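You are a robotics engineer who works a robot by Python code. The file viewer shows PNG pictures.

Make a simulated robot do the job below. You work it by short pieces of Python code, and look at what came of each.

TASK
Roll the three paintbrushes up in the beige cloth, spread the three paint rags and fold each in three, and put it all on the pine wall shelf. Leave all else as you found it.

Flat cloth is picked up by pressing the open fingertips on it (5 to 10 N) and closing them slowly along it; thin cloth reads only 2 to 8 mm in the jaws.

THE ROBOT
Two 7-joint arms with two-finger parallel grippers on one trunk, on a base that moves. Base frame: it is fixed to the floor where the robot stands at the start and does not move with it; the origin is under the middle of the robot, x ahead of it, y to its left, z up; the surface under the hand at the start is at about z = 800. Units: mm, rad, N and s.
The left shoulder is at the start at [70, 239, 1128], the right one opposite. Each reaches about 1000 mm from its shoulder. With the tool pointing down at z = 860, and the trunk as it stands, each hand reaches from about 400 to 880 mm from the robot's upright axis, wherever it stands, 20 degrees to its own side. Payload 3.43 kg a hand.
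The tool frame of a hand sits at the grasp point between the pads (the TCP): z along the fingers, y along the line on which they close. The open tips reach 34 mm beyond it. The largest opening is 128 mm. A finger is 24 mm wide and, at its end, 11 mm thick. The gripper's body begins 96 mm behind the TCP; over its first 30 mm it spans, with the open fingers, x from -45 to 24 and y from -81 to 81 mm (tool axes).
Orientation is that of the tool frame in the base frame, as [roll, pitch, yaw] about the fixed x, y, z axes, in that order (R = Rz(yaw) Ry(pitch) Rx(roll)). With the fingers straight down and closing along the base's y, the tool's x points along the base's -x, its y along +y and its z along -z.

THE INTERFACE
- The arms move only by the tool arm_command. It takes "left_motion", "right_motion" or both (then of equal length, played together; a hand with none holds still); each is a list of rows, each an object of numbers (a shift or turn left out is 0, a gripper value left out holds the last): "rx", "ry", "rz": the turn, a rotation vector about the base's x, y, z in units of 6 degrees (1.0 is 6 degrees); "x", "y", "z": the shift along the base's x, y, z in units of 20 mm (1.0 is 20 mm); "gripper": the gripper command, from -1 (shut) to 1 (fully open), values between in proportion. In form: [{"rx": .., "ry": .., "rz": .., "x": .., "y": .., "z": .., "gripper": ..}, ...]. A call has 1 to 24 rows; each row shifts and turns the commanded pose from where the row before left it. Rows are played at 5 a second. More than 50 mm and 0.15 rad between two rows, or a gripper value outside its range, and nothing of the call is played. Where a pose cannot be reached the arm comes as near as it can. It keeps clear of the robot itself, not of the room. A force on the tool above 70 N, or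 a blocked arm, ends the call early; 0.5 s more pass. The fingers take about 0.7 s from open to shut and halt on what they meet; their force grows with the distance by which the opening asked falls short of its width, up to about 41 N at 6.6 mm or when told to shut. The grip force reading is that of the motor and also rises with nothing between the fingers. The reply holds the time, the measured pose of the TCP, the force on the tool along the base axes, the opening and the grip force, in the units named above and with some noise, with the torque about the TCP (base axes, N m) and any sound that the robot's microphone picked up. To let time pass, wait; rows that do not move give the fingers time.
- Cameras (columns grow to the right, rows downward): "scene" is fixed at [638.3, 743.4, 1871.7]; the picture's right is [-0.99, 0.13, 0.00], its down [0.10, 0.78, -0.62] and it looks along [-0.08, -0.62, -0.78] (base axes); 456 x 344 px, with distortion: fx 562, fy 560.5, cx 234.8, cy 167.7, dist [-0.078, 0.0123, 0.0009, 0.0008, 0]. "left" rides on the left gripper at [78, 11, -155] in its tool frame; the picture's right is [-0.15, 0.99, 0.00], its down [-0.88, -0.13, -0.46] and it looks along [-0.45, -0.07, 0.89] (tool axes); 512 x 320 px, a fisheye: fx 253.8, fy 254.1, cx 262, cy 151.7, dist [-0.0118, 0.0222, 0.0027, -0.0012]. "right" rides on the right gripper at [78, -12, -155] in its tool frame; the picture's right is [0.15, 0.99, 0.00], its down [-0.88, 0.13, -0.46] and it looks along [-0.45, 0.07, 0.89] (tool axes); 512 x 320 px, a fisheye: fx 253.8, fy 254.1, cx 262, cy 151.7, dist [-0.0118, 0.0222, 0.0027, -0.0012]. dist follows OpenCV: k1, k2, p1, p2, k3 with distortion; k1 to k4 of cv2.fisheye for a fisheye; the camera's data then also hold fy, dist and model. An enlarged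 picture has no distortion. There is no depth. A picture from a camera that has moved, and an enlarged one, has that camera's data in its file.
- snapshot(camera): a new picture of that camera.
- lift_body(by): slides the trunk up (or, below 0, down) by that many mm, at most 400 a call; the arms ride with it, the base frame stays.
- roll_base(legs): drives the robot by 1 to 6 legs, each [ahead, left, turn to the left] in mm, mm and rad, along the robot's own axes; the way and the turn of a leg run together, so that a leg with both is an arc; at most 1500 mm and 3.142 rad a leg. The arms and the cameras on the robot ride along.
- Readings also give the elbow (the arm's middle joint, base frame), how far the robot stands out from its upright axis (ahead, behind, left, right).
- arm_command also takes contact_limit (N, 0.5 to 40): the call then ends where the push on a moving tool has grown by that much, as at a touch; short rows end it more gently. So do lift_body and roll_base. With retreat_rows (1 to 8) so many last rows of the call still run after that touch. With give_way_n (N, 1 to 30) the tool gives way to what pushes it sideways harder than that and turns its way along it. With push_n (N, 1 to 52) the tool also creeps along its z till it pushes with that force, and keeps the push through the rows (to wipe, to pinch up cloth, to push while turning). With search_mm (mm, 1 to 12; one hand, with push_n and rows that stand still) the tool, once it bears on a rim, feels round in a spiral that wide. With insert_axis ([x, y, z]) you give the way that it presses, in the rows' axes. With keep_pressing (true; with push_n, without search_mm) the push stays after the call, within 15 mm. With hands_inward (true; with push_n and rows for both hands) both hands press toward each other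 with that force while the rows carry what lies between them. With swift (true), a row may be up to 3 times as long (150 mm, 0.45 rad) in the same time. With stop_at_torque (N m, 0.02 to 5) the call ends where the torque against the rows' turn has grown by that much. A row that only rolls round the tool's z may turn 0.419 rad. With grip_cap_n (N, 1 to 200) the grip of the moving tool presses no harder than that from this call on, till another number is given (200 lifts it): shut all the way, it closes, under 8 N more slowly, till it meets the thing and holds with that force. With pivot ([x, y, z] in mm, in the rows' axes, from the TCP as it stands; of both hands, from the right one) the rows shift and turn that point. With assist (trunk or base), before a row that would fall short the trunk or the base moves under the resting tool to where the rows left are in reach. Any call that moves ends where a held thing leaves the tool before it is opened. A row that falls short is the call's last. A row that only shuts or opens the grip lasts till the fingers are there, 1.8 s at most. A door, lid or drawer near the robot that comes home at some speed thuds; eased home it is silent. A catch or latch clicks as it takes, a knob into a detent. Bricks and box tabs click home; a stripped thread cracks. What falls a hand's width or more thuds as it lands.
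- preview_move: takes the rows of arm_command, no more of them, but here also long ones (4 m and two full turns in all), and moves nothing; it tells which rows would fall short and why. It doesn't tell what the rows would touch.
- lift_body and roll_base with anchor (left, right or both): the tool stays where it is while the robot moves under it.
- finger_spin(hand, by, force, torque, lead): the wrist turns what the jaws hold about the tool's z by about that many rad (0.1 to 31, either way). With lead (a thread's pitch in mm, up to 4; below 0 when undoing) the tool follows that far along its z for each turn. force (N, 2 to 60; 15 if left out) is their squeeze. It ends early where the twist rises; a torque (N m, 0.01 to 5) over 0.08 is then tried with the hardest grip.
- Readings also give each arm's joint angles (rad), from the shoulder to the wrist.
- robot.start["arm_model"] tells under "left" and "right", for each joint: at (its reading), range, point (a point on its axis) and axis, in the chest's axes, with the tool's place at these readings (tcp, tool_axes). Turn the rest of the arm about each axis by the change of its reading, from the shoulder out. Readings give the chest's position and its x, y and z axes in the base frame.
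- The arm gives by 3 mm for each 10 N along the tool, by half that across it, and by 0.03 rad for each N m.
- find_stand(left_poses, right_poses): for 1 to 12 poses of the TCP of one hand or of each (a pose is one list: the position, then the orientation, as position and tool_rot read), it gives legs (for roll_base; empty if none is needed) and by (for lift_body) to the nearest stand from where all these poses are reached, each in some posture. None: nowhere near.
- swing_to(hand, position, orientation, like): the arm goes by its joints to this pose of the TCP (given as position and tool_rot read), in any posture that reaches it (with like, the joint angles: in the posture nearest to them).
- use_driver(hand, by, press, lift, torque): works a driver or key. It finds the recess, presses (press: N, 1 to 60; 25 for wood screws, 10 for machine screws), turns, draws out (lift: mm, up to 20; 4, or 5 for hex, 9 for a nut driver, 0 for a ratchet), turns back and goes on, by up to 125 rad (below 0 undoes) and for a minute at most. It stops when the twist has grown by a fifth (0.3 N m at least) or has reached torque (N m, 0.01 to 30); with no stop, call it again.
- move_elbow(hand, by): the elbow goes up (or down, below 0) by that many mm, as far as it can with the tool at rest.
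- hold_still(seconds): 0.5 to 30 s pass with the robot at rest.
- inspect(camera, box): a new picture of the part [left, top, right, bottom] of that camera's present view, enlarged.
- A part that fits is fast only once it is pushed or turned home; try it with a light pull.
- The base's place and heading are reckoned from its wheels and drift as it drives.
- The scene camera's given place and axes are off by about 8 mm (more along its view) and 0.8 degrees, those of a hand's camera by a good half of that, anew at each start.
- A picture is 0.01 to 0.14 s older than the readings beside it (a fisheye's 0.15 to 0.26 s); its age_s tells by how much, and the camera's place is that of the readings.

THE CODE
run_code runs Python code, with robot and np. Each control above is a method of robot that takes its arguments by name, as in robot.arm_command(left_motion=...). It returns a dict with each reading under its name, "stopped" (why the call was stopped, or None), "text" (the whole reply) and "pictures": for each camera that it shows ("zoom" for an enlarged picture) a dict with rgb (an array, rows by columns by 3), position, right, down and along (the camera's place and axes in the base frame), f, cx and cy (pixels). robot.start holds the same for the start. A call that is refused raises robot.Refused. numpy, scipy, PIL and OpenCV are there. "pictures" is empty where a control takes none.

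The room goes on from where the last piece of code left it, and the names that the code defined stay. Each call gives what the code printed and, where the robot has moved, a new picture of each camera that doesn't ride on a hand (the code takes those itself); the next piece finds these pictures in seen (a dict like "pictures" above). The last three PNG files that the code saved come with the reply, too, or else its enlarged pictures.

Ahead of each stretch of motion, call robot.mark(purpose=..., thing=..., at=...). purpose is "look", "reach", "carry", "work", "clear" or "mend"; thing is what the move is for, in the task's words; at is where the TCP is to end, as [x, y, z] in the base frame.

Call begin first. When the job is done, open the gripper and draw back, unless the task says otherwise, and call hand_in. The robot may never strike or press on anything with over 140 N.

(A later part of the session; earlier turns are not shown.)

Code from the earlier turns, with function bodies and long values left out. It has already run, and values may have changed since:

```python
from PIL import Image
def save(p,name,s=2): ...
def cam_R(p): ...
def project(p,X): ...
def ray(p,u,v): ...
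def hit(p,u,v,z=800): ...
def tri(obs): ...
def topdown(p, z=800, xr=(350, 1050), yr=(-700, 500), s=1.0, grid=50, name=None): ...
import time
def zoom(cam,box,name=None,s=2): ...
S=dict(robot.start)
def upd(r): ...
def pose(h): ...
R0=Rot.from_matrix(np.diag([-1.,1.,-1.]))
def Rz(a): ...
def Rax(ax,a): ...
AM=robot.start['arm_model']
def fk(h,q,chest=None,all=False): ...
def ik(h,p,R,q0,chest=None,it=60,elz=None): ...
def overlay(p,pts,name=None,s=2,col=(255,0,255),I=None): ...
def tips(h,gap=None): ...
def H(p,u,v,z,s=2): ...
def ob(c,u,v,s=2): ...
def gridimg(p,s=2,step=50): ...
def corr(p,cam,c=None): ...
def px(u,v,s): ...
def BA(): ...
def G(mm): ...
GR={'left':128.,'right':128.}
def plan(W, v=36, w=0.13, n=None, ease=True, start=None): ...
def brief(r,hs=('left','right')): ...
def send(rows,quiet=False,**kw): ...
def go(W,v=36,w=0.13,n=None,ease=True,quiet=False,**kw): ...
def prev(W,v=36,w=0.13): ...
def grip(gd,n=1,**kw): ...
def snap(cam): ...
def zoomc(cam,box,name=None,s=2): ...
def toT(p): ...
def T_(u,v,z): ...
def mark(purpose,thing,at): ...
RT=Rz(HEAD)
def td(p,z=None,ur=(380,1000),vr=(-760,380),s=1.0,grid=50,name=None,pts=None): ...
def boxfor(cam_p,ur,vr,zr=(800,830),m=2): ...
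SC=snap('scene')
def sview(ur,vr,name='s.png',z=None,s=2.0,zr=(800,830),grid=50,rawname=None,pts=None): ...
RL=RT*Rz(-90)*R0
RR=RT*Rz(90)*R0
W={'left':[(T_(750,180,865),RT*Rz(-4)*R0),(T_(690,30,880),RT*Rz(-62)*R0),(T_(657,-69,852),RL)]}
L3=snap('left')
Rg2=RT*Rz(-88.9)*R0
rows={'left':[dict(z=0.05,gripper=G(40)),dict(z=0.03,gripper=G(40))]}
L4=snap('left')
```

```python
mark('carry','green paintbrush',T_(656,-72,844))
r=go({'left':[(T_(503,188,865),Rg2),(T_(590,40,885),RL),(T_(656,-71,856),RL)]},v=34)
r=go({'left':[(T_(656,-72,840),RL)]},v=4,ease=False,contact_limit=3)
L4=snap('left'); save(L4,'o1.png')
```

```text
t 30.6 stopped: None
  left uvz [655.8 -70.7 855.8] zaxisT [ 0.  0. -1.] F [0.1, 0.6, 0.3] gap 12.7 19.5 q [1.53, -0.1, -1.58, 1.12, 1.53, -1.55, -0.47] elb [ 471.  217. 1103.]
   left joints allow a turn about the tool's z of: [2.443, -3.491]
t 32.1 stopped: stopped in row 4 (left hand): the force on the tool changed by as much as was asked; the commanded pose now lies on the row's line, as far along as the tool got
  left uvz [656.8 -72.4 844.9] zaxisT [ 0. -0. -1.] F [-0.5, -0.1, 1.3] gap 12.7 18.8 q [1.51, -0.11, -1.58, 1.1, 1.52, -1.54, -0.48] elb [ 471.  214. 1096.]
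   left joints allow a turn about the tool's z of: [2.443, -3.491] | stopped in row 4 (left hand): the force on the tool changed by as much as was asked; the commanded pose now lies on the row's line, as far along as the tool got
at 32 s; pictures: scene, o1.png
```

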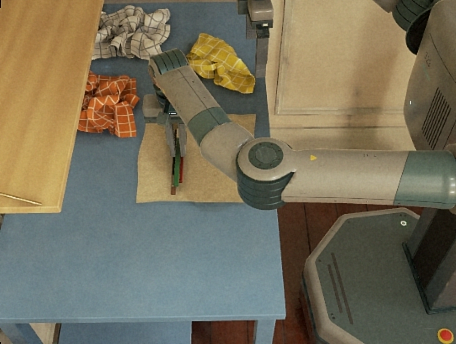

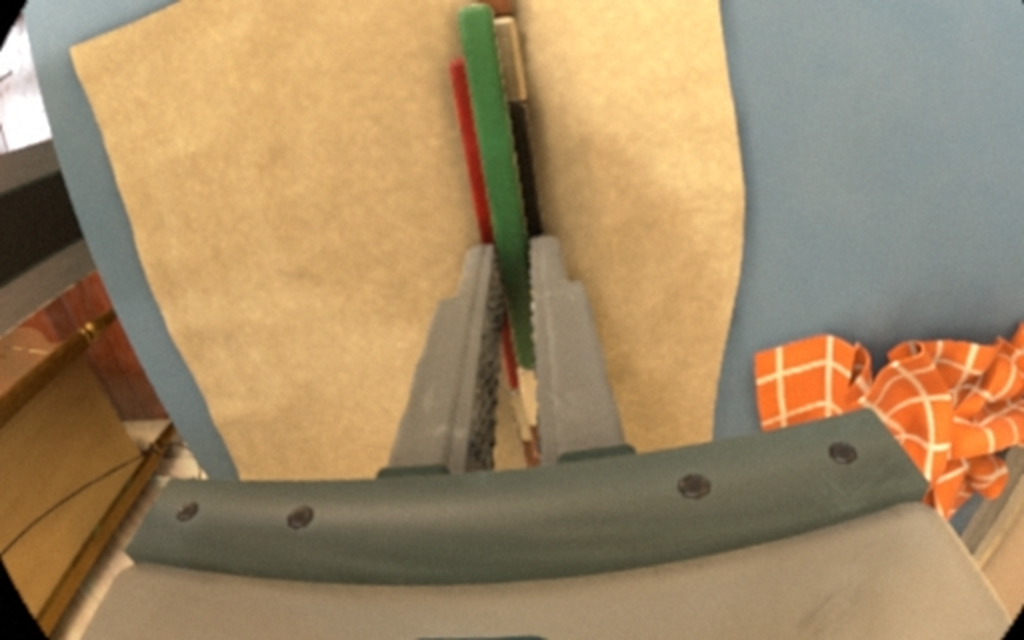

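```python
VAX=RT.apply([0,1,0]); UAX=RT.apply([1,0,0])
def lean(a,R,out=0,h='left'):
    # a>0: wrist toward the robot ; out>0: wrist to the hand's own side
    sg=1 if h=='left' else -1
    return Rax(VAX,-a)*Rax(UAX,-sg*out)*R
print(toT(lean(30,RL).apply([0,0,1])), toT(lean(0,RL,15).apply([0,0,1])), toT(lean(0,RR,15,'right').apply([0,0,1])))
def chestat(u,v,z,head=0):
    Rc=(RT*Rz(head)).as_matrix(); return (T_(u,v,z)+Rc@[6.7,-3.5*0,0],Rc)
print(S['chest position'],S['robot x, y, heading'],S['trunk travel left (down, up)'])
qL=np.array(S['left_joint angles'])
for name,ch in [('now',None),('u0',chestat(0,-70,1100)),('u60',chestat(60,-70,1100)),('u100',chestat(100,-70,1100))]:
    print(name)
    for h,Rb,v in [('left',RL,-10),('right',RR,-130)]:
        for a in (-45,-20,0,30,65):
            R=lean(a,Rb,8,h); c=T_(630,v,835); p=c-R.apply([0,0,20])
            q,e,er,pts=ik(h,p,R,qL,ch,elz=1090)
            print('  ',h,a,round(e),round(er,2),q.round(2),toT(pts[3]).round(),toT(pts[5]).round())
```

```text
[ 5.00000000e-01 -2.71305493e-17 -8.66025404e-01] [ 1.22579981e-17 -2.58819045e-01 -9.65925826e-01] [-2.60479432e-17  2.58819045e-01 -9.65925826e-01]
[4.7, -2.2, 1120.3] [-1.9, 2.5, 0.001] [-601.0, 339.0]
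now
   left -45 24 0.16 [ 1.54 -0.38 -2.55  0.17  2.84 -1.99 -1.19] [ 450.  113. 1081.] [ 771.   10. 1050.]
   left -20 0 0.0 [ 1.5  -0.01 -1.57  0.96  1.87 -1.65 -0.69] [ 471.  257. 1090.] [ 717.   26. 1073.]
   left 0 0 0.0 [ 1.5   0.14 -1.54  1.41  1.55 -1.45 -0.42] [ 464.  320. 1090.] [ 630.   26. 1089.]
   left 30 0 0.0 [ 1.51  0.23 -1.67  1.86  0.95 -1.33  0.01] [ 456.  359. 1090.] [ 503.   26. 1055.]
   left 65 0 0.0 [ 1.53  0.14 -2.08  2.06  0.17 -1.53  0.52] [ 464.  323. 1090.] [400.  26. 942.]
   right -45 0 0.0 [ 1.52  0.39 -1.83  0.86  2.27 -1.91 -0.91] [ 516. -317. 1090.] [ 809. -166. 1014.]
   right -20 0 0.0 [ 1.49  0.62 -1.56  1.42  1.87 -1.63 -0.63] [ 485. -412. 1090.] [ 717. -166. 1073.]
   right 0 0 0.0 [ 1.48  0.74 -1.52  1.77  1.56 -1.45 -0.43] [ 460. -458. 1090.] [ 630. -166. 1089.]
   right 30 0 0.0 [ 1.48  0.85 -1.66  2.19  0.91 -1.3  -0.05] [ 434. -495. 1090.] [ 503. -166. 1055.]
   right 65 0 0.0 [ 1.54  0.75 -2.19  2.37 -0.06 -1.51  0.49] [ 456. -465. 1090.] [ 400. -166.  942.]
u0
   left -45 0 0.0 [ 1.59 -0.01 -2.2   0.52  2.62 -1.94 -1.05] [ 500.  140. 1090.] [ 809.   26. 1014.]
   left -20 0 0.0 [ 1.54  0.32 -1.61  1.25  1.93 -1.62 -0.62] [ 489.  275. 1090.] [ 717.   26. 1073.]
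   left 0 0 0.0 [ 1.54  0.44 -1.56  1.63  1.6  -1.44 -0.39] [ 473.  325. 1090.] [ 630.   26. 1089.]
   left 30 0 0.0 [ 1.55  0.53 -1.68  2.06  0.97 -1.33  0.02] [ 458.  359. 1090.] [ 503.   26. 1055.]
   left 65 0 0.0 [ 1.58  0.42 -2.12  2.27  0.11 -1.56  0.52] [ 474.  321. 1090.] [400.  26. 942.]
   right -45 0 0.0 [ 1.59 -0.   -2.19  0.53  2.6  -1.94 -1.05] [ 500. -281. 1090.] [ 809. -166. 1014.]
   right -20 0 0.0 [ 1.54  0.32 -1.61  1.25  1.93 -1.62 -0.62] [ 488. -414. 1090.] [ 717. -166. 1073.]
   right 0 0 0.0 [ 1.54  0.45 -1.56  1.63  1.6  -1.44 -0.39] [ 472. -465. 1090.] [ 630. -166. 1089.]
   right 30 0 0.0 [ 1.55  0.53 -1.68  2.06  0.97 -1.33  0.01] [ 457. -499. 1090.] [ 503. -166. 1055.]
   right 65 0 0.0 [ 1.58  0.43 -2.12  2.27  0.11 -1.56  0.52] [ 473. -461. 1090.] [ 400. -166.  942.]
u60
   left -45 0 0.0 [ 1.56  0.23 -1.85  1.04  2.37 -1.79 -0.73] [ 556.  237. 1090.] [ 809.   26. 1014.]
   left -20 0 0.0 [ 1.54  0.41 -1.61  1.52  1.93 -1.55 -0.45] [ 537.  312. 1090.] [ 717.   26. 1073.]
   left 0 0 0.0 [ 1.54  0.5  -1.57  1.85  1.58 -1.43 -0.23] [ 524.  347. 1090.] [ 630.   26. 1089.]
   left 30 0 0.0 [ 1.55  0.54 -1.7   2.24  0.93 -1.42  0.17] [ 517.  362. 1090.] [ 503.   26. 1055.]
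   left 65 0 0.0 [ 1.59  0.35 -2.2   2.42  0.1  -1.75  0.62] [ 543.  294. 1090.] [400.  26. 942.]
   right -45 0 0.0 [ 1.56  0.23 -1.85  1.04  2.37 -1.79 -0.73] [ 556. -377. 1090.] [ 809. -166. 1014.]
   right -20 0 0.0 [ 1.54  0.42 -1.61  1.52  1.93 -1.55 -0.45] [ 537. -452. 1090.] [ 717. -166. 1073.]
   right 0 0 0.0 [ 1.54  0.5  -1.57  1.85  1.58 -1.43 -0.23] [ 523. -486. 1090.] [ 630. -166. 1089.]
   right 30 0 0.0 [ 1.55  0.54 -1.7   2.24  0.93 -1.42  0.17] [ 515. -502. 1090.] [ 503. -166. 1055.]
   right 65 0 0.0 [ 1.59  0.36 -2.2   2.42  0.1  -1.75  0.62] [ 542. -435. 1090.] [ 400. -166.  942.]
u100
   left -45 0 0.0 [ 1.56  0.31 -1.81  1.26  2.35 -1.7  -0.61] [ 589.  271. 1090.] [ 809.   26. 1014.]
   left -20 0 0.0 [ 1.54  0.46 -1.61  1.68  1.92 -1.51 -0.35] [ 571.  330. 1090.] [ 717.   26. 1073.]
   left 0 0 0.0 [ 1.54  0.52 -1.57  1.98  1.56 -1.43 -0.12] [ 559.  356. 1090.] [ 630.   26. 1089.]
   left 30 0 0.0 [ 1.55  0.53 -1.71  2.35  0.92 -1.48  0.27] [ 559.  357. 1090.] [ 503.   26. 1055.]
   left 65 5 0.01 [ 1.59  0.27 -2.26  2.49  0.11 -1.9   0.72] [ 592.  262. 1090.] [404.  24. 940.]
   right -45 0 0.0 [ 1.56  0.31 -1.81  1.26  2.35 -1.7  -0.61] [ 589. -411. 1090.] [ 809. -166. 1014.]
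   right -20 0 0.0 [ 1.54  0.46 -1.61  1.68  1.92 -1.51 -0.35] [ 570. -470. 1090.] [ 717. -166. 1073.]
   right 0 0 0.0 [ 1.54  0.53 -1.57  1.98  1.56 -1.43 -0.12] [ 558. -496. 1090.] [ 630. -166. 1089.]
   right 30 0 0.0 [ 1.55  0.53 -1.71  2.35  0.91 -1.48  0.27] [ 557. -498. 1090.] [ 503. -166. 1055.]
   right 65 6 0.02 [ 1.59  0.28 -2.26  2.49  0.1  -1.89  0.72] [ 591. -403. 1090.] [ 404. -164.  940.]
at 32 s; pictures: none, as the robot has not moved
```

```python
qR=np.array(S['right_joint angles'])
def handpts(t,R):
    return t+R.apply([[0,70,34],[0,-70,34],[24,81,-96],[24,-81,-96],[-45,81,-96],[-45,-81,-96],[105,0,-155]])
def simswing(h,qa,qb,n=9,verbose=True):
    pa=fk(h,qa)[0]; pb=fk(h,qb)[0]; mx=0
    for s in np.linspace(0,1,n):
        q=qa+(qb-qa)*s; t,R,pts,axs=fk(h,q,all=True)
        d=pb-pa; k=np.clip((t-pa)@d/(d@d),0,1); dev=np.linalg.norm(t-pa-k*d); mx=max(mx,dev)
        hp=toT(handpts(t,R))
        if verbose: print('  %.2f'%s,'tcp',toT(t).round(),'z',toT(R.apply([0,0,1])).round(2),'x',toT(R.apply([1,0,0])).round(2),'wr',toT(pts[5]).round(),'el',toT(pts[3]).round(),'dev',round(dev),'umax',hp[:,0].max().round(),'vmax',hp[:,1].max().round(),'zmin',hp[:,2].min().round())
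    return mx
Rt=lean(0,RR,0,'right'); pt=T_(700,-160,900)
qT,e,er,pts=ik('right',pt,Rt,qL,elz=1120); print(qT.round(2),e)
simswing('right',qR,qT,11)
```

```text
[ 1.57  0.64 -1.52  1.5   1.56 -1.62 -0.6 ] 5.106121680512087e-06
  0.00 tcp [ 464. -231. 1013.] z [-0. -0. -1.] x [-0.99 -0.11  0.  ] wr [ 464. -231. 1249.] el [ 373. -552. 1193.] dev 0 umax 518.0 vmax -145.0 zmin 979.0
  0.10 tcp [ 438. -133. 1034.] z [-0.23  0.38 -0.9 ] x [-0.97  0.02  0.25] wr [ 492. -223. 1245.] el [ 387. -540. 1189.] dev 103 umax 512.0 vmax -55.0 zmin 978.0
  0.20 tcp [ 438.  -48. 1094.] z [-0.34  0.71 -0.62] x [-0.82  0.1   0.57] wr [ 518. -216. 1240.] el [ 400. -528. 1185.] dev 201 umax 545.0 vmax 24.0 zmin 1035.0
  0.30 tcp [ 482.   10. 1169.] z [-0.26  0.93 -0.27] x [-0.52  0.1   0.85] wr [ 544. -209. 1232.] el [ 413. -516. 1179.] dev 287 umax 597.0 vmax 67.0 zmin 1120.0
  0.40 tcp [ 568.   35. 1227.] z [-0.01  1.    0.01] x [-0.12 -0.02  0.99] wr [ 570. -201. 1223.] el [ 425. -503. 1173.] dev 349 umax 654.0 vmax 69.0 zmin 1171.0
  0.50 tcp [ 674.   26. 1242.] z [0.34 0.93 0.12] x [ 0.28 -0.23  0.93] wr [ 594. -194. 1212.] el [ 437. -490. 1166.] dev 372 umax 749.0 vmax 77.0 zmin 1161.0
  0.60 tcp [ 771.   -8. 1204.] z [0.65 0.76 0.02] x [ 0.54 -0.48  0.69] wr [ 618. -187. 1200.] el [ 447. -476. 1158.] dev 347 umax 831.0 vmax 49.0 zmin 1113.0
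  0.70 tcp [ 830.  -54. 1124.] z [ 0.8   0.54 -0.26] x [ 0.6  -0.72  0.36] wr [ 640. -180. 1186.] el [ 458. -462. 1150.] dev 280 umax 857.0 vmax -4.0 zmin 1052.0
  0.80 tcp [ 833.  -99. 1026.] z [ 0.72  0.32 -0.61] x [ 0.45 -0.89  0.08] wr [ 661. -173. 1171.] el [ 467. -448. 1140.] dev 193 umax 893.0 vmax -62.0 zmin 950.0
  0.90 tcp [ 783. -135.  943.] z [ 0.43  0.14 -0.89] x [ 0.21 -0.98 -0.05] wr [ 681. -167. 1154.] el [ 475. -434. 1130.] dev 97 umax 859.0 vmax -90.0 zmin 882.0
  1.00 tcp [ 700. -160.  900.] z [ 0.  0. -1.] x [-0. -1. -0.] wr [ 700. -160. 1136.] el [ 483. -419. 1120.] dev 0 umax 781.0 vmax -115.0 zmin 866.0
at 32 s; pictures: none, as the robot has not moved
```

```python
from scipy.optimize import minimize
pt=T_(690,-190,930); qT,e,er,pts=ik('right',pt,Rt,qL,elz=1130); print(qT.round(2),e)
def sweepcost(qa,qb):
    pa=fk('right',qa)[0]; pb=fk('right',qb)[0]; c=0; L=0; last=pa
    for s in np.linspace(0,1,7)[1:]:
        t,R,pts,axs=fk('right',qa+(qb-qa)*s,all=True); hp=toT(handpts(t,R)); el=toT(pts[3])
        d=pb-pa; k=np.clip((t-pa)@d/(d@d+1),0,1); dev=np.linalg.norm(t-pa-k*d)
        c+=max(0,dev-130)**2/100+sum(np.maximum(0,np.minimum(hp[:,0]-730,hp[:,2]-1020))**2)/100+max(0,hp[:,1].max()+130)**2/100+max(0,890-hp[:,2].min())**2/100+max(0,-590-el[1])**2/100
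        L+=np.linalg.norm(t-last); last=t
    return c+L/20
def f(x):
    q=np.r_[x[:5],0.0,x[5]]; rg=np.array(AM['right']['range'])
    pen=sum(np.maximum(0,q-rg[:,1]+.2)**2+np.maximum(0,rg[:,0]+.2-q)**2)*1e3
    t,R=fk('right',q); xz=R.apply([1,0,0])[2]
    return sweepcost(qR,q)+sweepcost(q,qT)+pen+3*np.sum((q-qR)**2+(q-qT)**2)
res=minimize(f,[1.6,1.3,-1.0,1.8,0.15,-1.2],method='Nelder-Mead',options=dict(maxfev=900))
qM=np.r_[res.x[:5],0,res.x[5]]; print(qM.round(2),res.fun)
simswing('right',qR,qM,6); simswing('right',qM,qT,6)
```

```text
[ 1.59  0.71 -1.48  1.55  1.58 -1.68 -0.62] 1.5151183655879053e-05
[ 1.91  1.35 -2.37  1.61  0.25  0.   -1.77] 225.59024997003195
  0.00 tcp [ 464. -231. 1013.] z [-0. -0. -1.] x [-0.99 -0.11  0.  ] wr [ 464. -231. 1249.] el [ 373. -552. 1193.] dev 0 umax 518.0 vmax -145.0 zmin 979.0
  0.20 tcp [ 454. -182. 1001.] z [-0.27  0.39 -0.88] x [-0.94  0.1   0.33] wr [ 517. -274. 1209.] el [ 354. -569. 1183.] dev 52 umax 539.0 vmax -104.0 zmin 948.0
  0.40 tcp [ 505. -153. 1015.] z [-0.22  0.76 -0.61] x [-0.73  0.3   0.62] wr [ 556. -332. 1160.] el [ 333. -586. 1173.] dev 88 umax 611.0 vmax -87.0 zmin 960.0
  0.60 tcp [ 610. -187. 1014.] z [ 0.14  0.91 -0.38] x [-0.37  0.41  0.84] wr [ 577. -402. 1104.] el [ 310. -602. 1161.] dev 133 umax 688.0 vmax -154.0 zmin 973.0
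  0.80 tcp [ 716. -305.  969.] z [ 0.59  0.74 -0.32] x [0.05 0.36 0.93] wr [ 577. -480. 1045.] el [ 285. -616. 1149.] dev 119 umax 793.0 vmax -241.0 zmin 944.0
  1.00 tcp [ 755. -493.  881.] z [ 0.84  0.29 -0.45] x [0.42 0.15 0.89] wr [ 555. -561.  987.] el [ 259. -628. 1137.] dev 0 umax 806.0 vmax -416.0 zmin 866.0
  0.00 tcp [ 755. -493.  881.] z [ 0.84  0.29 -0.45] x [0.42 0.15 0.89] wr [ 555. -561.  987.] el [ 259. -628. 1137.] dev 0 umax 806.0 vmax -416.0 zmin 866.0
  0.20 tcp [ 818. -475.  924.] z [ 0.88  0.09 -0.46] x [ 0.47 -0.27  0.84] wr [ 609. -496. 1033.] el [ 310. -603. 1149.] dev 77 umax 851.0 vmax -394.0 zmin 888.0
  0.40 tcp [ 842. -432.  936.] z [ 0.81 -0.05 -0.58] x [ 0.41 -0.65  0.63] wr [ 650. -421. 1072.] el [ 358. -571. 1154.] dev 109 umax 898.0 vmax -337.0 zmin 880.0
  0.60 tcp [ 827. -362.  927.] z [ 0.64 -0.09 -0.76] x [ 0.29 -0.89  0.34] wr [ 676. -342. 1107.] el [ 401. -533. 1152.] dev 102 umax 899.0 vmax -278.0 zmin 863.0
  0.80 tcp [ 774. -274.  918.] z [ 0.36 -0.05 -0.93] x [ 0.13 -0.99  0.1 ] wr [ 689. -263. 1138.] el [ 439. -490. 1143.] dev 64 umax 850.0 vmax -212.0 zmin 862.0
  1.00 tcp [ 690. -190.  930.] z [ 0.  0. -1.] x [-0. -1. -0.] wr [ 690. -190. 1166.] el [ 470. -444. 1130.] dev 0 umax 771.0 vmax -145.0 zmin 896.0
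at 32 s; pictures: none, as the robot has not moved
```

```python
def sweepcost(qa,qb):
    pa=fk('right',qa)[0]; pb=fk('right',qb)[0]; c=0; L=0; last=pa
    for s in np.linspace(0,1,7)[1:]:
        t,R,pts,axs=fk('right',qa+(qb-qa)*s,all=True); hp=toT(handpts(t,R)); el=toT(pts[3])
        d=pb-pa; k=np.clip((t-pa)@d/(d@d+1),0,1); dev=np.linalg.norm(t-pa-k*d)
        c+=max(0,dev-160)**2/30+sum(np.maximum(0,np.minimum(hp[:,0]-730,hp[:,2]-1010))**2)/20+max(0,min(hp[:,1].max()+110,hp[:,0].max()-500))**2/50+max(0,900-hp[:,2].min())**2/20+max(0,-590-el[1])**2/20
        L+=np.linalg.norm(t-last); last=t
    return c+L/20
def f(x):
    q=np.r_[x[:5],0.0,x[5]]; rg=np.array(AM['right']['range'])
    pen=sum(np.maximum(0,q-rg[:,1]+.2)**2+np.maximum(0,rg[:,0]+.2-q)**2)*1e3
    return sweepcost(qR,q)+sweepcost(q,qT)+pen+1*np.sum((q-qR)**2+(q-qT)**2)
pt=T_(660,-200,940); qT,e,er,pts=ik('right',pt,Rt,qL,elz=1140); print(qT.round(2),e)
best=None
for x0 in ([1.2,1.0,-1.5,1.8,0.15,-1.2],[2.4,1.3,-2.2,2.0,0.15,-1.2],[0.9,1.2,-1.0,2.0,0.15,-1.2],[0.5,0.6,-0.6,1.5,0.15,-1.2]):
    res=minimize(f,x0,method='Powell',options=dict(maxfev=700)); print(res.x.round(2),res.fun)
    if best is None or res.fun<best.fun: best=res
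qM=np.r_[best.x[:5],0,best.x[5]]
simswing('right',qR,qM,6); simswing('right',qM,qT,6)
```

```text
[ 1.62  0.77 -1.5   1.67  1.62 -1.67 -0.56] 5.4825187141490365e-05
[ 1.57  1.31 -1.59  2.47  0.73 -0.51] 260.8633591315322
[ 2.79  2.55 -2.45  2.38  0.78  1.91] 1164.6365483555137
[ 1.06  1.29 -1.    2.39  0.69 -0.85] 255.00145507976583
[ 0.7   1.23 -0.59  2.41  0.61 -0.76] 243.80033454811243
  0.00 tcp [ 464. -231. 1013.] z [-0. -0. -1.] x [-0.99 -0.11  0.  ] wr [ 464. -231. 1249.] el [ 373. -552. 1193.] dev 0 umax 518.0 vmax -145.0 zmin 979.0
  0.20 tcp [ 380. -140. 1023.] z [-0.36  0.45 -0.81] x [-0.91  0.02  0.42] wr [ 465. -247. 1216.] el [ 369. -563. 1141.] dev 120 umax 473.0 vmax -62.0 zmin 967.0
  0.40 tcp [ 340.  -84. 1098.] z [-0.52  0.78 -0.36] x [-0.53  0.04  0.84] wr [ 462. -267. 1184.] el [ 353. -575. 1095.] dev 180 umax 468.0 vmax -14.0 zmin 1058.0
  0.60 tcp [ 369.  -71. 1179.] z [-0.36  0.93  0.11] x [ 0.08 -0.08  0.99] wr [ 455. -289. 1154.] el [ 328. -588. 1058.] dev 164 umax 481.0 vmax -13.0 zmin 1121.0
  0.80 tcp [ 446.  -91. 1212.] z [0.01 0.93 0.36] x [ 0.66 -0.27  0.7 ] wr [ 443. -311. 1128.] el [ 297. -601. 1031.] dev 94 umax 521.0 vmax -43.0 zmin 1096.0
  1.00 tcp [ 523. -127. 1173.] z [0.4  0.87 0.28] x [ 0.9  -0.44  0.07] wr [ 428. -332. 1107.] el [ 263. -613. 1015.] dev 0 umax 555.0 vmax -81.0 zmin 1065.0
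  0.00 tcp [ 523. -127. 1173.] z [0.4  0.87 0.28] x [ 0.9  -0.44  0.07] wr [ 428. -332. 1107.] el [ 263. -613. 1015.] dev 0 umax 555.0 vmax -81.0 zmin 1065.0
  0.20 tcp [ 628. -131. 1109.] z [0.62 0.78 0.02] x [ 0.77 -0.6  -0.23] wr [ 482. -316. 1104.] el [ 307. -590. 1011.] dev 63 umax 661.0 vmax -93.0 zmin 1023.0
  0.40 tcp [ 688. -130. 1030.] z [ 0.65  0.68 -0.33] x [ 0.55 -0.73 -0.41] wr [ 534. -290. 1108.] el [ 352. -562. 1022.] dev 86 umax 747.0 vmax -101.0 zmin 959.0
  0.60 tcp [ 705. -137.  961.] z [ 0.52  0.52 -0.68] x [ 0.31 -0.85 -0.42] wr [ 582. -260. 1121.] el [ 395. -532. 1048.] dev 79 umax 778.0 vmax -119.0 zmin 896.0
  0.80 tcp [ 690. -160.  927.] z [ 0.28  0.29 -0.92] x [ 0.12 -0.96 -0.26] wr [ 624. -228. 1143.] el [ 430. -500. 1088.] dev 52 umax 767.0 vmax -142.0 zmin 874.0
  1.00 tcp [ 660. -200.  940.] z [ 0. -0. -1.] x [-0. -1.  0.] wr [ 660. -200. 1176.] el [ 455. -467. 1140.] dev 0 umax 741.0 vmax -155.0 zmin 906.0
at 32 s; pictures: none, as the robot has not moved
```

```python
mark('clear','green paintbrush',T_(660,-70,870))
r=send({'left':[dict(z=0.05,gripper=G(30))]},quiet=True,grip_cap_n=200)
W={'left':[(T_(658,-68,872),RL,30),(T_(700,0,885),RL,28),(T_(729,15,862),RL,28),(T_(729,15,846),RL,28)],
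   'right':[(T_(490,-228,995),RT*Rz(-8)*R0,110),(T_(640,-200,930),RT*Rz(-65)*R0,50),(T_(725,-162,866),RL,28),(T_(725,-162,846),RL,28)]}
prev(W)
```

```text
every row is in reach
at 33 s; pictures: scene
```

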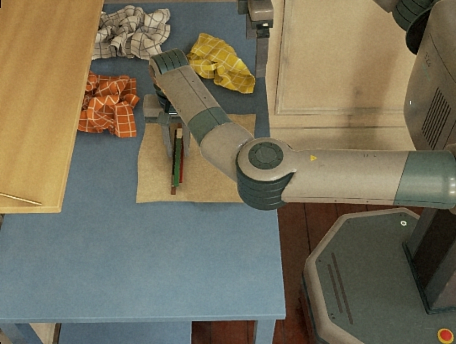

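```python
robot.mark(purpose='reach',thing='beige cloth',at=[float(x) for x in T_(729,15,836)])
r=go(W)
a=snap('left'); b=snap('right')
def two(a,b,name,s=1.5):
    A=np.vstack([a['rgb'],b['rgb']]); I=Image.fromarray(A); I.resize((int(I.width*s),int(I.height*s)),Image.LANCZOS).save(name)
two(a,b,'o1.png',2)
I=td(a,802,(660,800),(-120,100),3,20); J=td(b,802,(660,800),(-280,-60),3,20)
Image.fromarray(np.hstack([np.array(I),np.array(J)])).save('o2.png')
```

```text
t 37.0 stopped: None
  left uvz [729.4  14.8 846. ] zaxisT [ 0.  0. -1.] F [-0.2, 0.3, 0.3] gap 29.6 0.0 q [1.51, -0.05, -1.57, 0.89, 1.52, -1.53, -0.75] elb [ 471.  240. 1100.]
  right uvz [ 723.6 -161.4  846.7] zaxisT [-0. -0. -1.] F [0.9, -0.3, 0.8] gap 28.1 0.1 q [1.58, 0.61, -1.7, 1.41, -1.54, 1.45, -0.66] elb [ 489. -406. 1127.]
   left joints allow a turn about the tool's z of: [2.094, -3.665] | right joints allow a turn about the tool's z of: [3.665, -2.269]
at 37 s; pictures: scene, o1.png, o2.png
```

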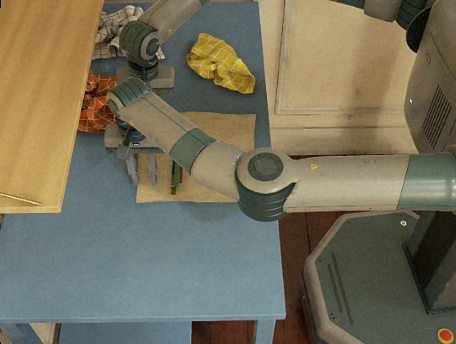

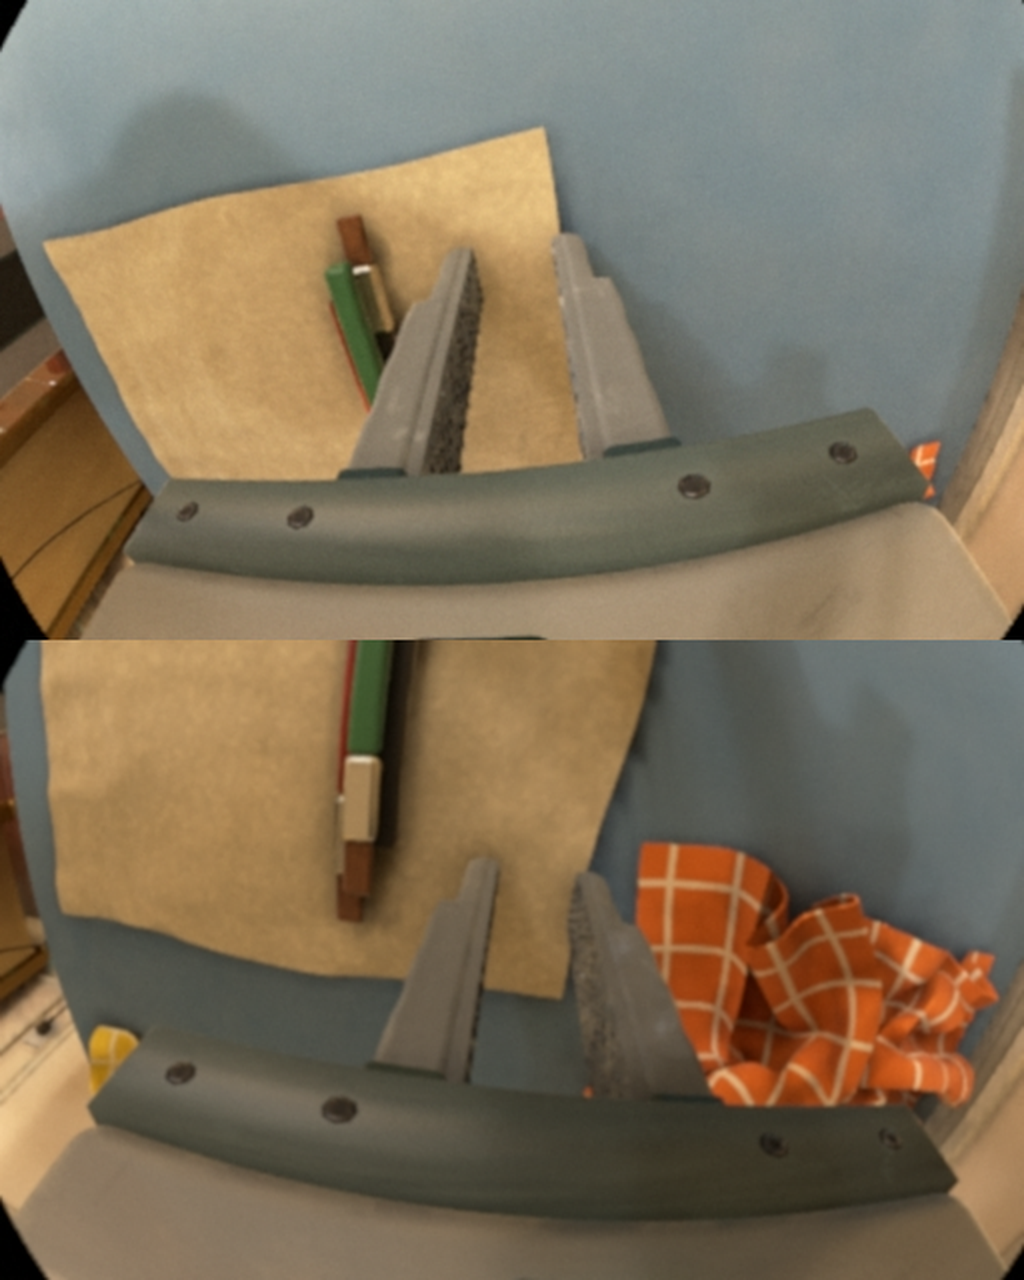

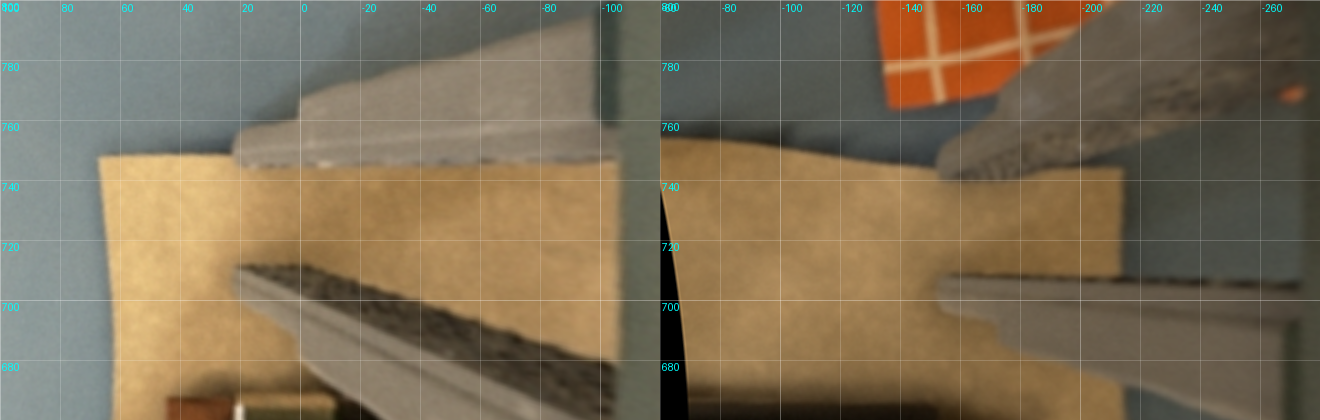

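```python
r=go({'left':[(T_(727.5,15,836.5),RL)],'right':[(T_(723.5,-162,836.5),RL)]},n=2,quiet=True)
def pinch(hs,F=7,shift=None,steps=None,pre=3):
    rows={}
    g0=max(GR[h] for h in hs); n=max(2,int(np.ceil((g0-13)/7)))
    for h in hs:
        gs=list(np.linspace(GR[h],13,n+1)[1:])+[0,0]
        L=[dict(gripper=G(GR[h])) for i in range(pre)]; last=GR[h]
        for g in gs:
            d=dict(gripper=G(g))
            if shift is not None:
                s_=np.array(shift[h])*(last-g)/2/20; d.update(x=float(s_[0]),y=float(s_[1]),z=float(s_[2]))
            last=g; L.append(d)
        rows[h]=L
    return send(rows,push_n=F)
t0=time.time()
r=pinch(['left','right'])
print(time.time()-t0)
a=zoomc('left',[170,60,330,200]); b=zoomc('right',[190,60,350,200])
Image.fromarray(np.hstack([a['rgb'],b['rgb']])).save('o1.png')
```

```text
t 45.2 stopped: None
  left uvz [727.4  15.4 835.4] zaxisT [ 0.01 -0.   -1.  ] F [-0.3, -0.5, 5.9] gap 6.5 15.5 q [1.49, -0.04, -1.57, 0.9, 1.5, -1.52, -0.74] elb [ 471.  242. 1092.]
  right uvz [ 723.9 -161.6  834.5] zaxisT [ 0.  0. -1.] F [0.3, 0.6, 7.4] gap 6.0 19.6 q [1.56, 0.61, -1.7, 1.41, -1.56, 1.43, -0.66] elb [ 489. -405. 1120.]
   left joints allow a turn about the tool's z of: [2.094, -3.84] | right joints allow a turn about the tool's z of: [3.665, -2.269]
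47.93201184272766
at 45 s; pictures: scene, o1.png
```

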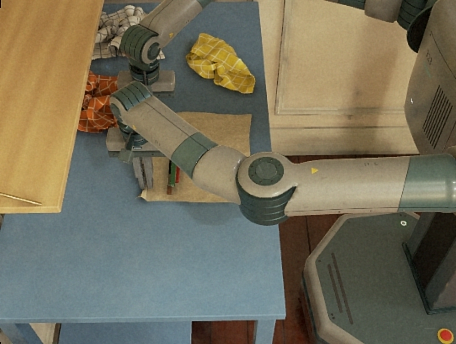

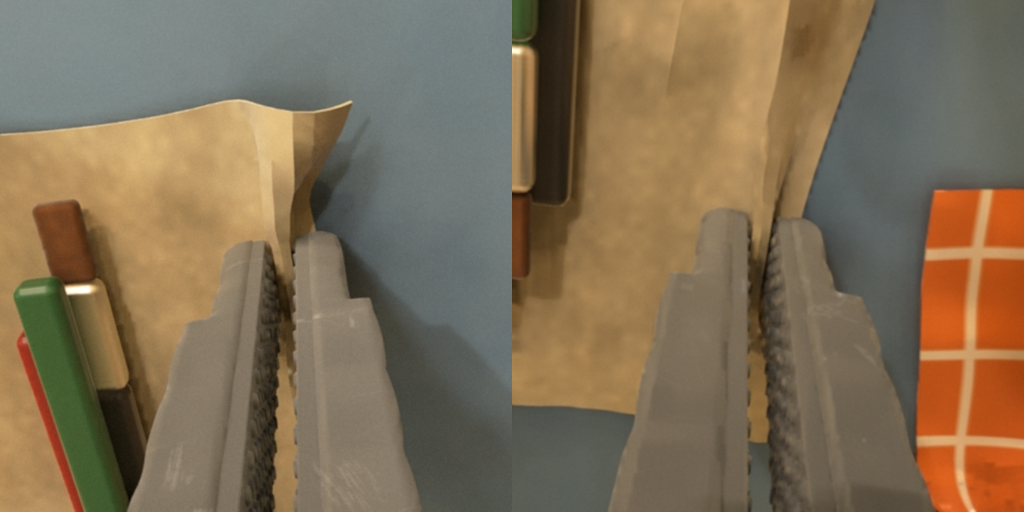

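```python
def tipw(u,v,z,R,g=None,d=34): return (T_(u,v,z)-R.apply([0,0,d]),R,g)
def both(path,vl,vr,du=0,out=0,d=34,g=None):
    return {'left':[tipw(u,vl,z,lean(a,RL,out,'left'),g,d) for u,z,a in path],'right':[tipw(u+du,vr,z,lean(a,RL,out,'right'),g,d) for u,z,a in path]}
W=both([(721,820,6),(700,838,20),(674,839,38),(650,826,54)],15,-162,-2)
prev(W)
mark('work','beige cloth',W['left'][-1][0])
r=go(W,v=14,w=0.11)
a=snap('left'); b=snap('right'); two(a,b,'o1.png',2)
q=zoomc('scene',boxfor(SC,(560,760),(-230,90),(800,850)),'s1.png')
```

```text
every row is in reach
t 48.3 stopped: None
  left uvz [622.2  14.9 842.7] zaxisT [ 0.81  0.   -0.59] F [-1.7, -2.1, -1.4] gap 6.2 14.8 q [1.47, 0.18, -1.88, 2.01, 0.42, -1.58, 0.31] elb [ 459.  340. 1074.]
  right uvz [ 620.4 -162.2  843.6] zaxisT [ 0.81 -0.   -0.59] F [-1.6, 1.0, 1.0] gap 1.8 40.7 q [1.59, 0.78, -2.1, 2.35, -2.86, 1.5, 0.4] elb [ 452. -471. 1117.]
   left joints allow a turn about the tool's z of: [4.014, -3.84] | right joints allow a turn about the tool's z of: [2.618, -3.84]
at 48 s; pictures: scene, o1.png, s1.png
```

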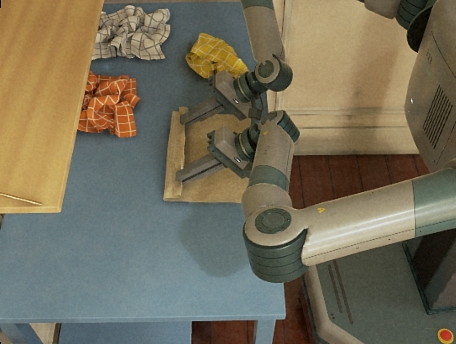

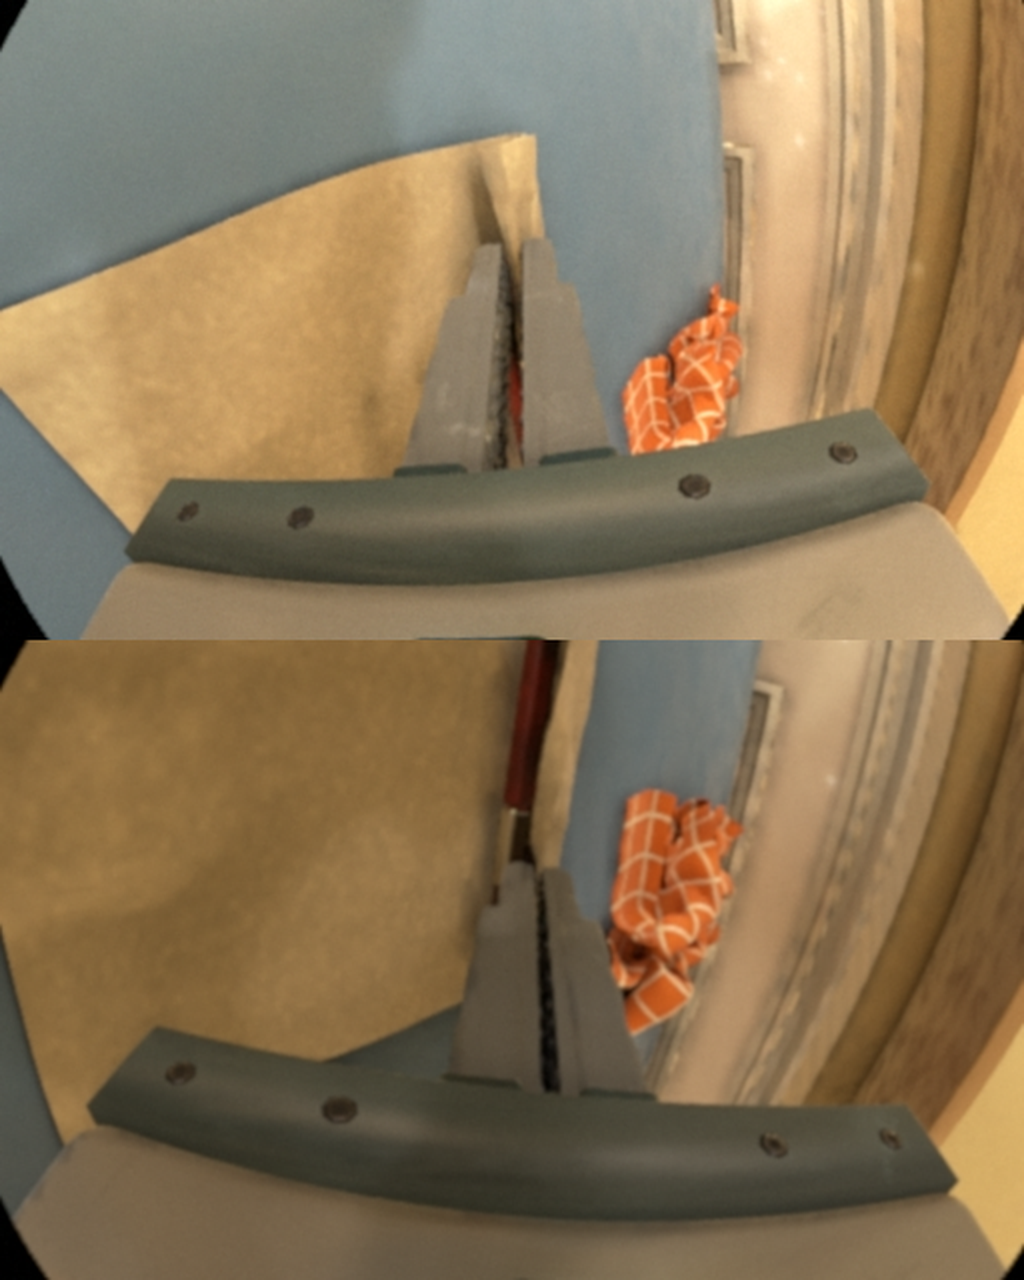

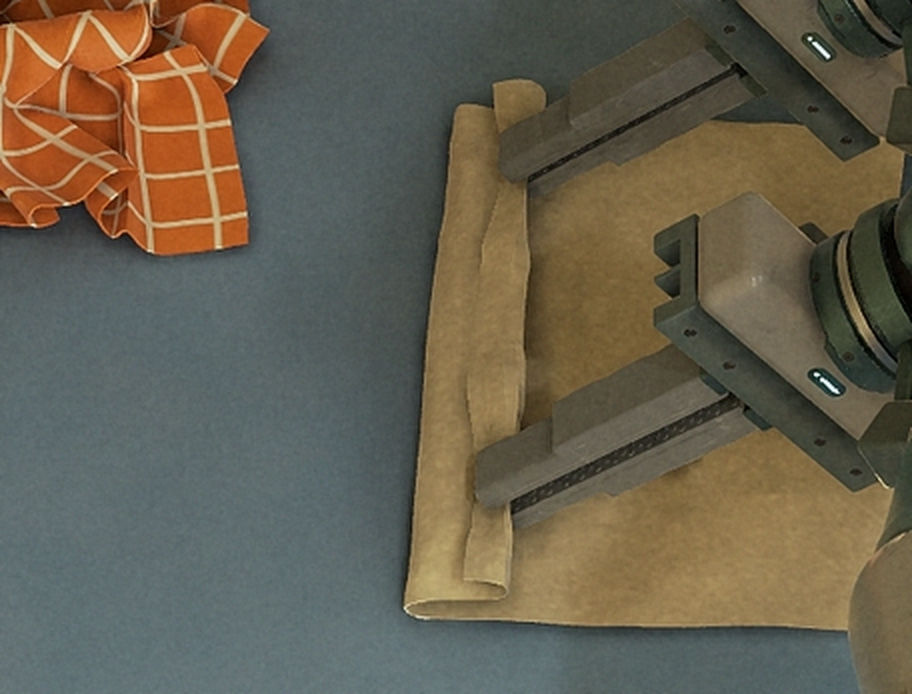

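```python
r=go(both([(643,819,54)],15,-162,-2),n=2,quiet=True)
r=grip({'left':16,'right':16},quiet=True)
VL,VR,OUT=-3,-133,6
def hw(h,u,z,a,g=None,d=34,v=None,out=None):
    return tipw(u,(VL if h=='left' else VR) if v is None else v,z,lean(a,RL,OUT if out is None else out,h),g,d)
W={'left':[hw('left',624,826,54,20,v=15,out=0),hw('left',630,852,35,45,v=8,out=3),hw('left',668,852,0,62)],
   'right':[hw('right',622,826,54,20,v=-162,out=0),hw('right',630,852,35,45,v=-150,out=3),hw('right',668,852,0,62)]}
prev(W)
r=go(W,v=20,w=0.13)
def look(name='o1.png',box=((560,760),(-230,90),(800,850))):
    global a,b,q
    a=snap('left'); b=snap('right'); two(a,b,name,2)
    q=zoomc('scene',boxfor(SC,*box),'s1.png')
look()
I=td(a,810,(600,730),(-120,100),3,20); J=td(b,810,(600,730),(-240,-20),3,20)
Image.fromarray(np.hstack([np.array(I),np.array(J)])).save('o2.png')
```

```text
every row is in reach
t 52.7 stopped: None
  left uvz [ 6.678e+02 -5.000e-01  8.861e+02] zaxisT [-0.  -0.1 -1. ] F [-0.3, 0.1, -0.3] gap 60.6 0.0 q [1.54, 0.09, -1.52, 1.26, 1.57, -1.52, -0.52] elb [ 468.  300. 1115.]
  right uvz [ 667.8 -136.6  886.2] zaxisT [ 0.    0.11 -0.99] F [0.3, -0.5, 0.9] gap 61.9 0.0 q [1.92, 0.62, -2.12, 1.66, -1.25, 1.12, -0.58] elb [ 468. -417. 1234.]
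   left joints allow a turn about the tool's z of: [2.443, -3.491] | right joints allow a turn about the tool's z of: [3.665, -2.443]
at 53 s; pictures: scene, o1.png, s1.png, o2.png
```

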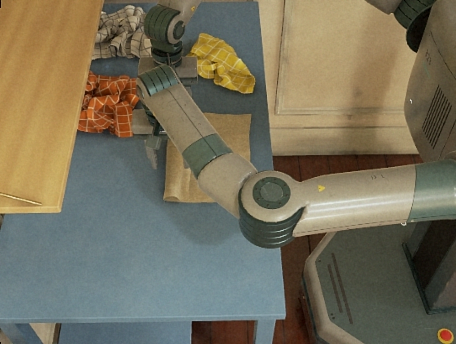

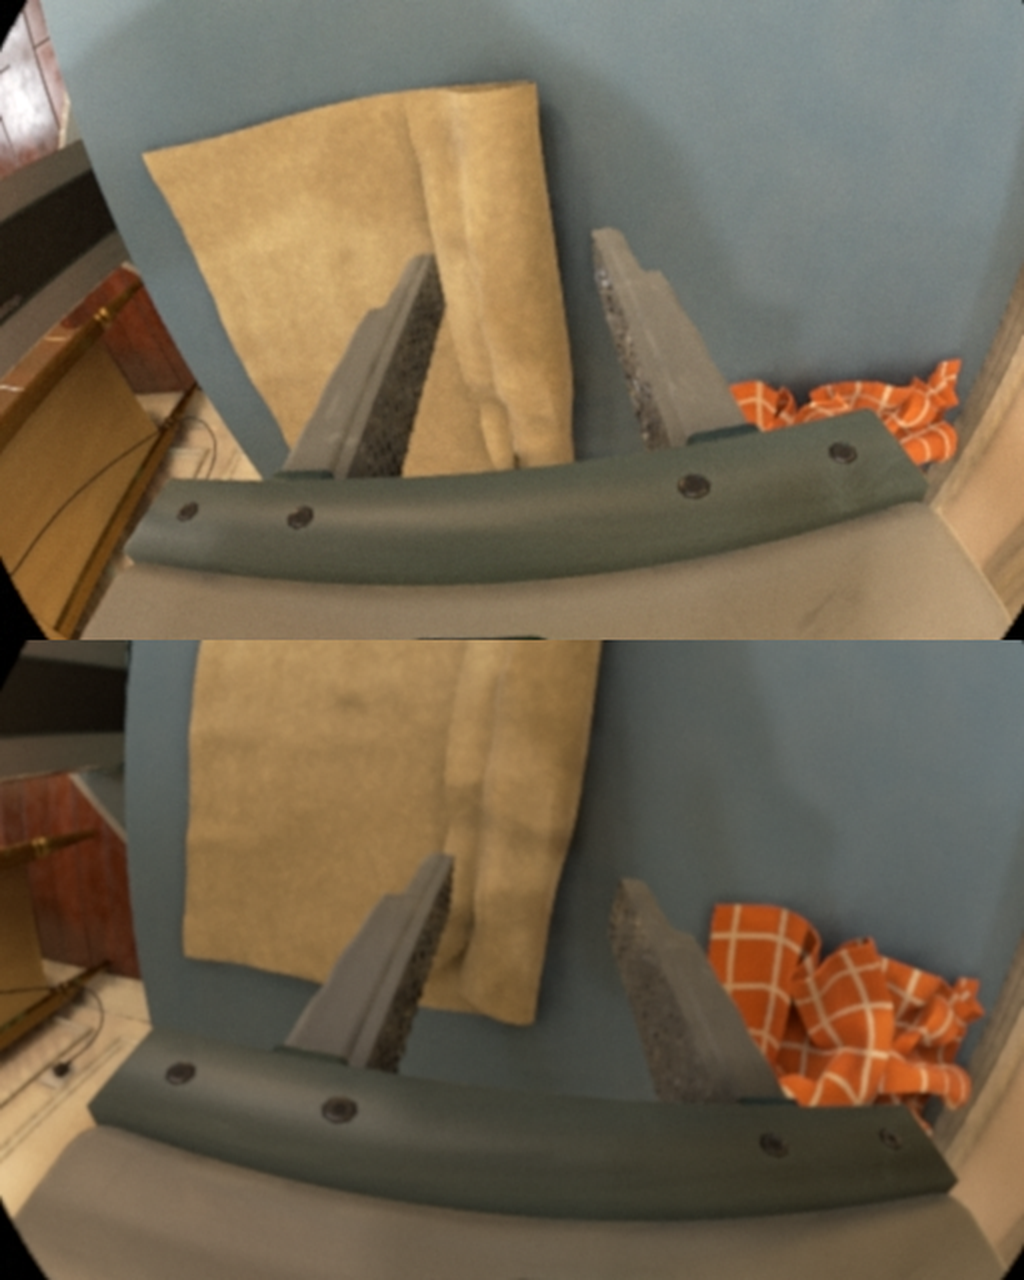

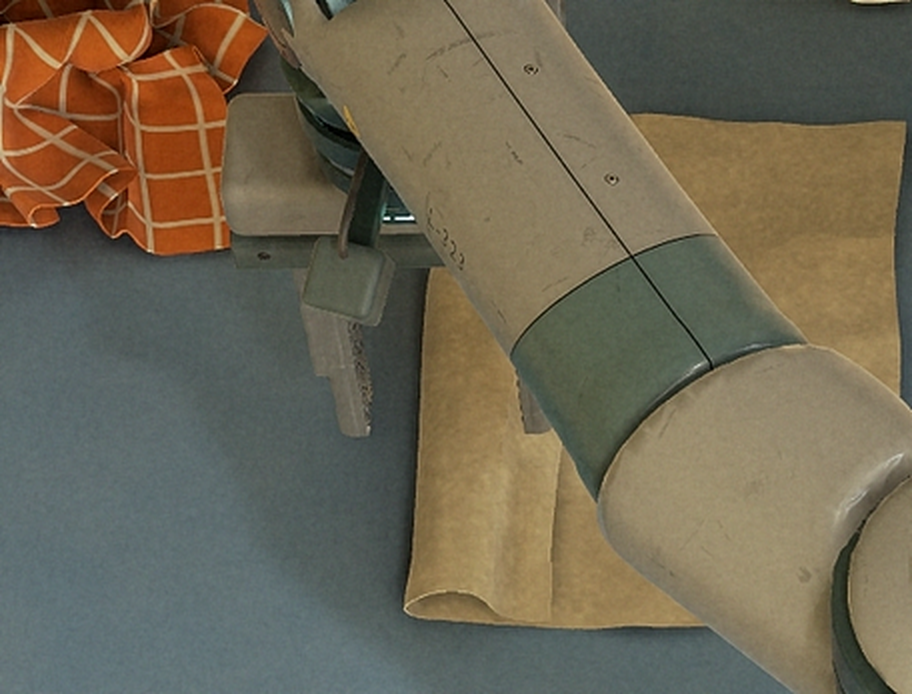

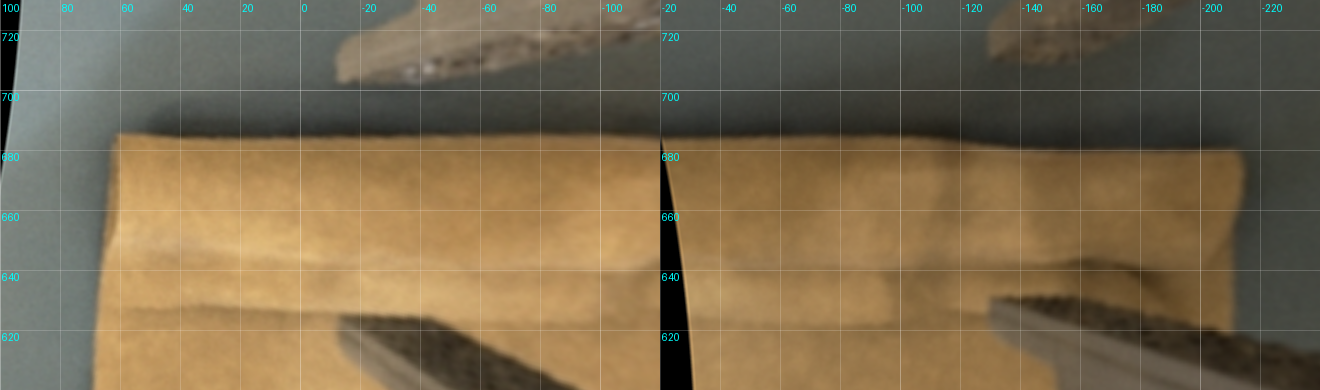

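```python
np.set_printoptions(suppress=True,precision=2,linewidth=160)
mark('reach','brushes in the beige cloth',hw('left',666,804,0)[0])
r=go({'left':[hw('left',666,826,0,52),hw('left',666,810,0,50)],'right':[hw('right',664,826,0,52),hw('right',664,810,0,50)]},v=14,quiet=True)
r=go({'left':[hw('left',666,802,0)],'right':[hw('right',664,801.5,0)]},v=2.5,ease=False,contact_limit=3)
def tip(h,d=34):
    p,R=pose(h); return toT(p+R.apply([0,0,d]))
print(tip('left'),tip('right'))
```

```text
t 55.8 stopped: None
  left uvz [665.1   0.7 837. ] zaxisT [ 0.01 -0.11 -0.99] F [1.1, -0.2, 2.4] gap 51.5 0.1 q [1.47, 0.1, -1.55, 1.27, 1.51, -1.46, -0.51] elb [ 466.  304. 1084.]
  right uvz [ 663.8 -136.5  836.1] zaxisT [ 0.    0.1  -0.99] F [0.6, -0.2, 2.5] gap 48.9 0.1 q [1.85, 0.61, -2.16, 1.66, -1.31, 1.04, -0.55] elb [ 477. -411. 1211.]
   left joints allow a turn about the tool's z of: [2.443, -3.491] | right joints allow a turn about the tool's z of: [3.665, -2.443]
[665.35  -2.87 803.19] [ 663.95 -133.    802.28]
at 56 s; pictures: scene
```

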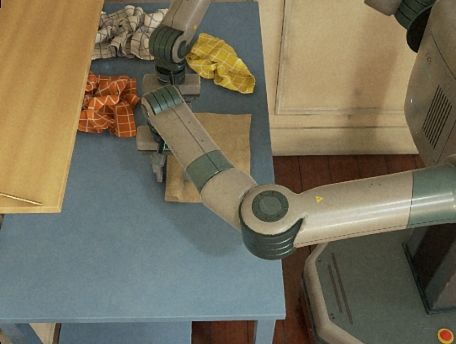

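```python
rows={h:[dict(z=0.08,gripper=G(44)),dict(gripper=-1)] for h in ('left','right')}
r=send(rows,grip_cap_n=15)
print(tip('left'),tip('right'))
def hz(name='o1.png',bl=[170,50,340,200],br=[180,50,350,200]):
    global a,b
    a=zoomc('left',bl); b=zoomc('right',br)
    Image.fromarray(np.hstack([a['rgb'],b['rgb']])).save(name)
hz()
q=zoomc('scene',boxfor(SC,(600,730),(-20,90),(800,850)),'s1.png')
```

```text
t 58.3 stopped: None
  left uvz [665.6  -0.1 838.3] zaxisT [ 0.   -0.1  -0.99] F [-0.2, 0.0, 0.5] gap 27.6 12.1 q [1.47, 0.09, -1.54, 1.26, 1.51, -1.46, -0.52] elb [ 466.  301. 1085.]
  right uvz [ 664.1 -136.4  836.8] zaxisT [ 0.    0.1  -0.99] F [0.8, 0.3, 1.5] gap 27.6 12.7 q [1.85, 0.61, -2.16, 1.66, -1.31, 1.04, -0.55] elb [ 477. -412. 1211.]
   left joints allow a turn about the tool's z of: [2.443, -3.491] | right joints allow a turn about the tool's z of: [3.665, -2.443]
[665.74  -3.52 804.47] [ 664.25 -132.79  802.99]
at 59 s; pictures: scene, o1.png, s1.png
```

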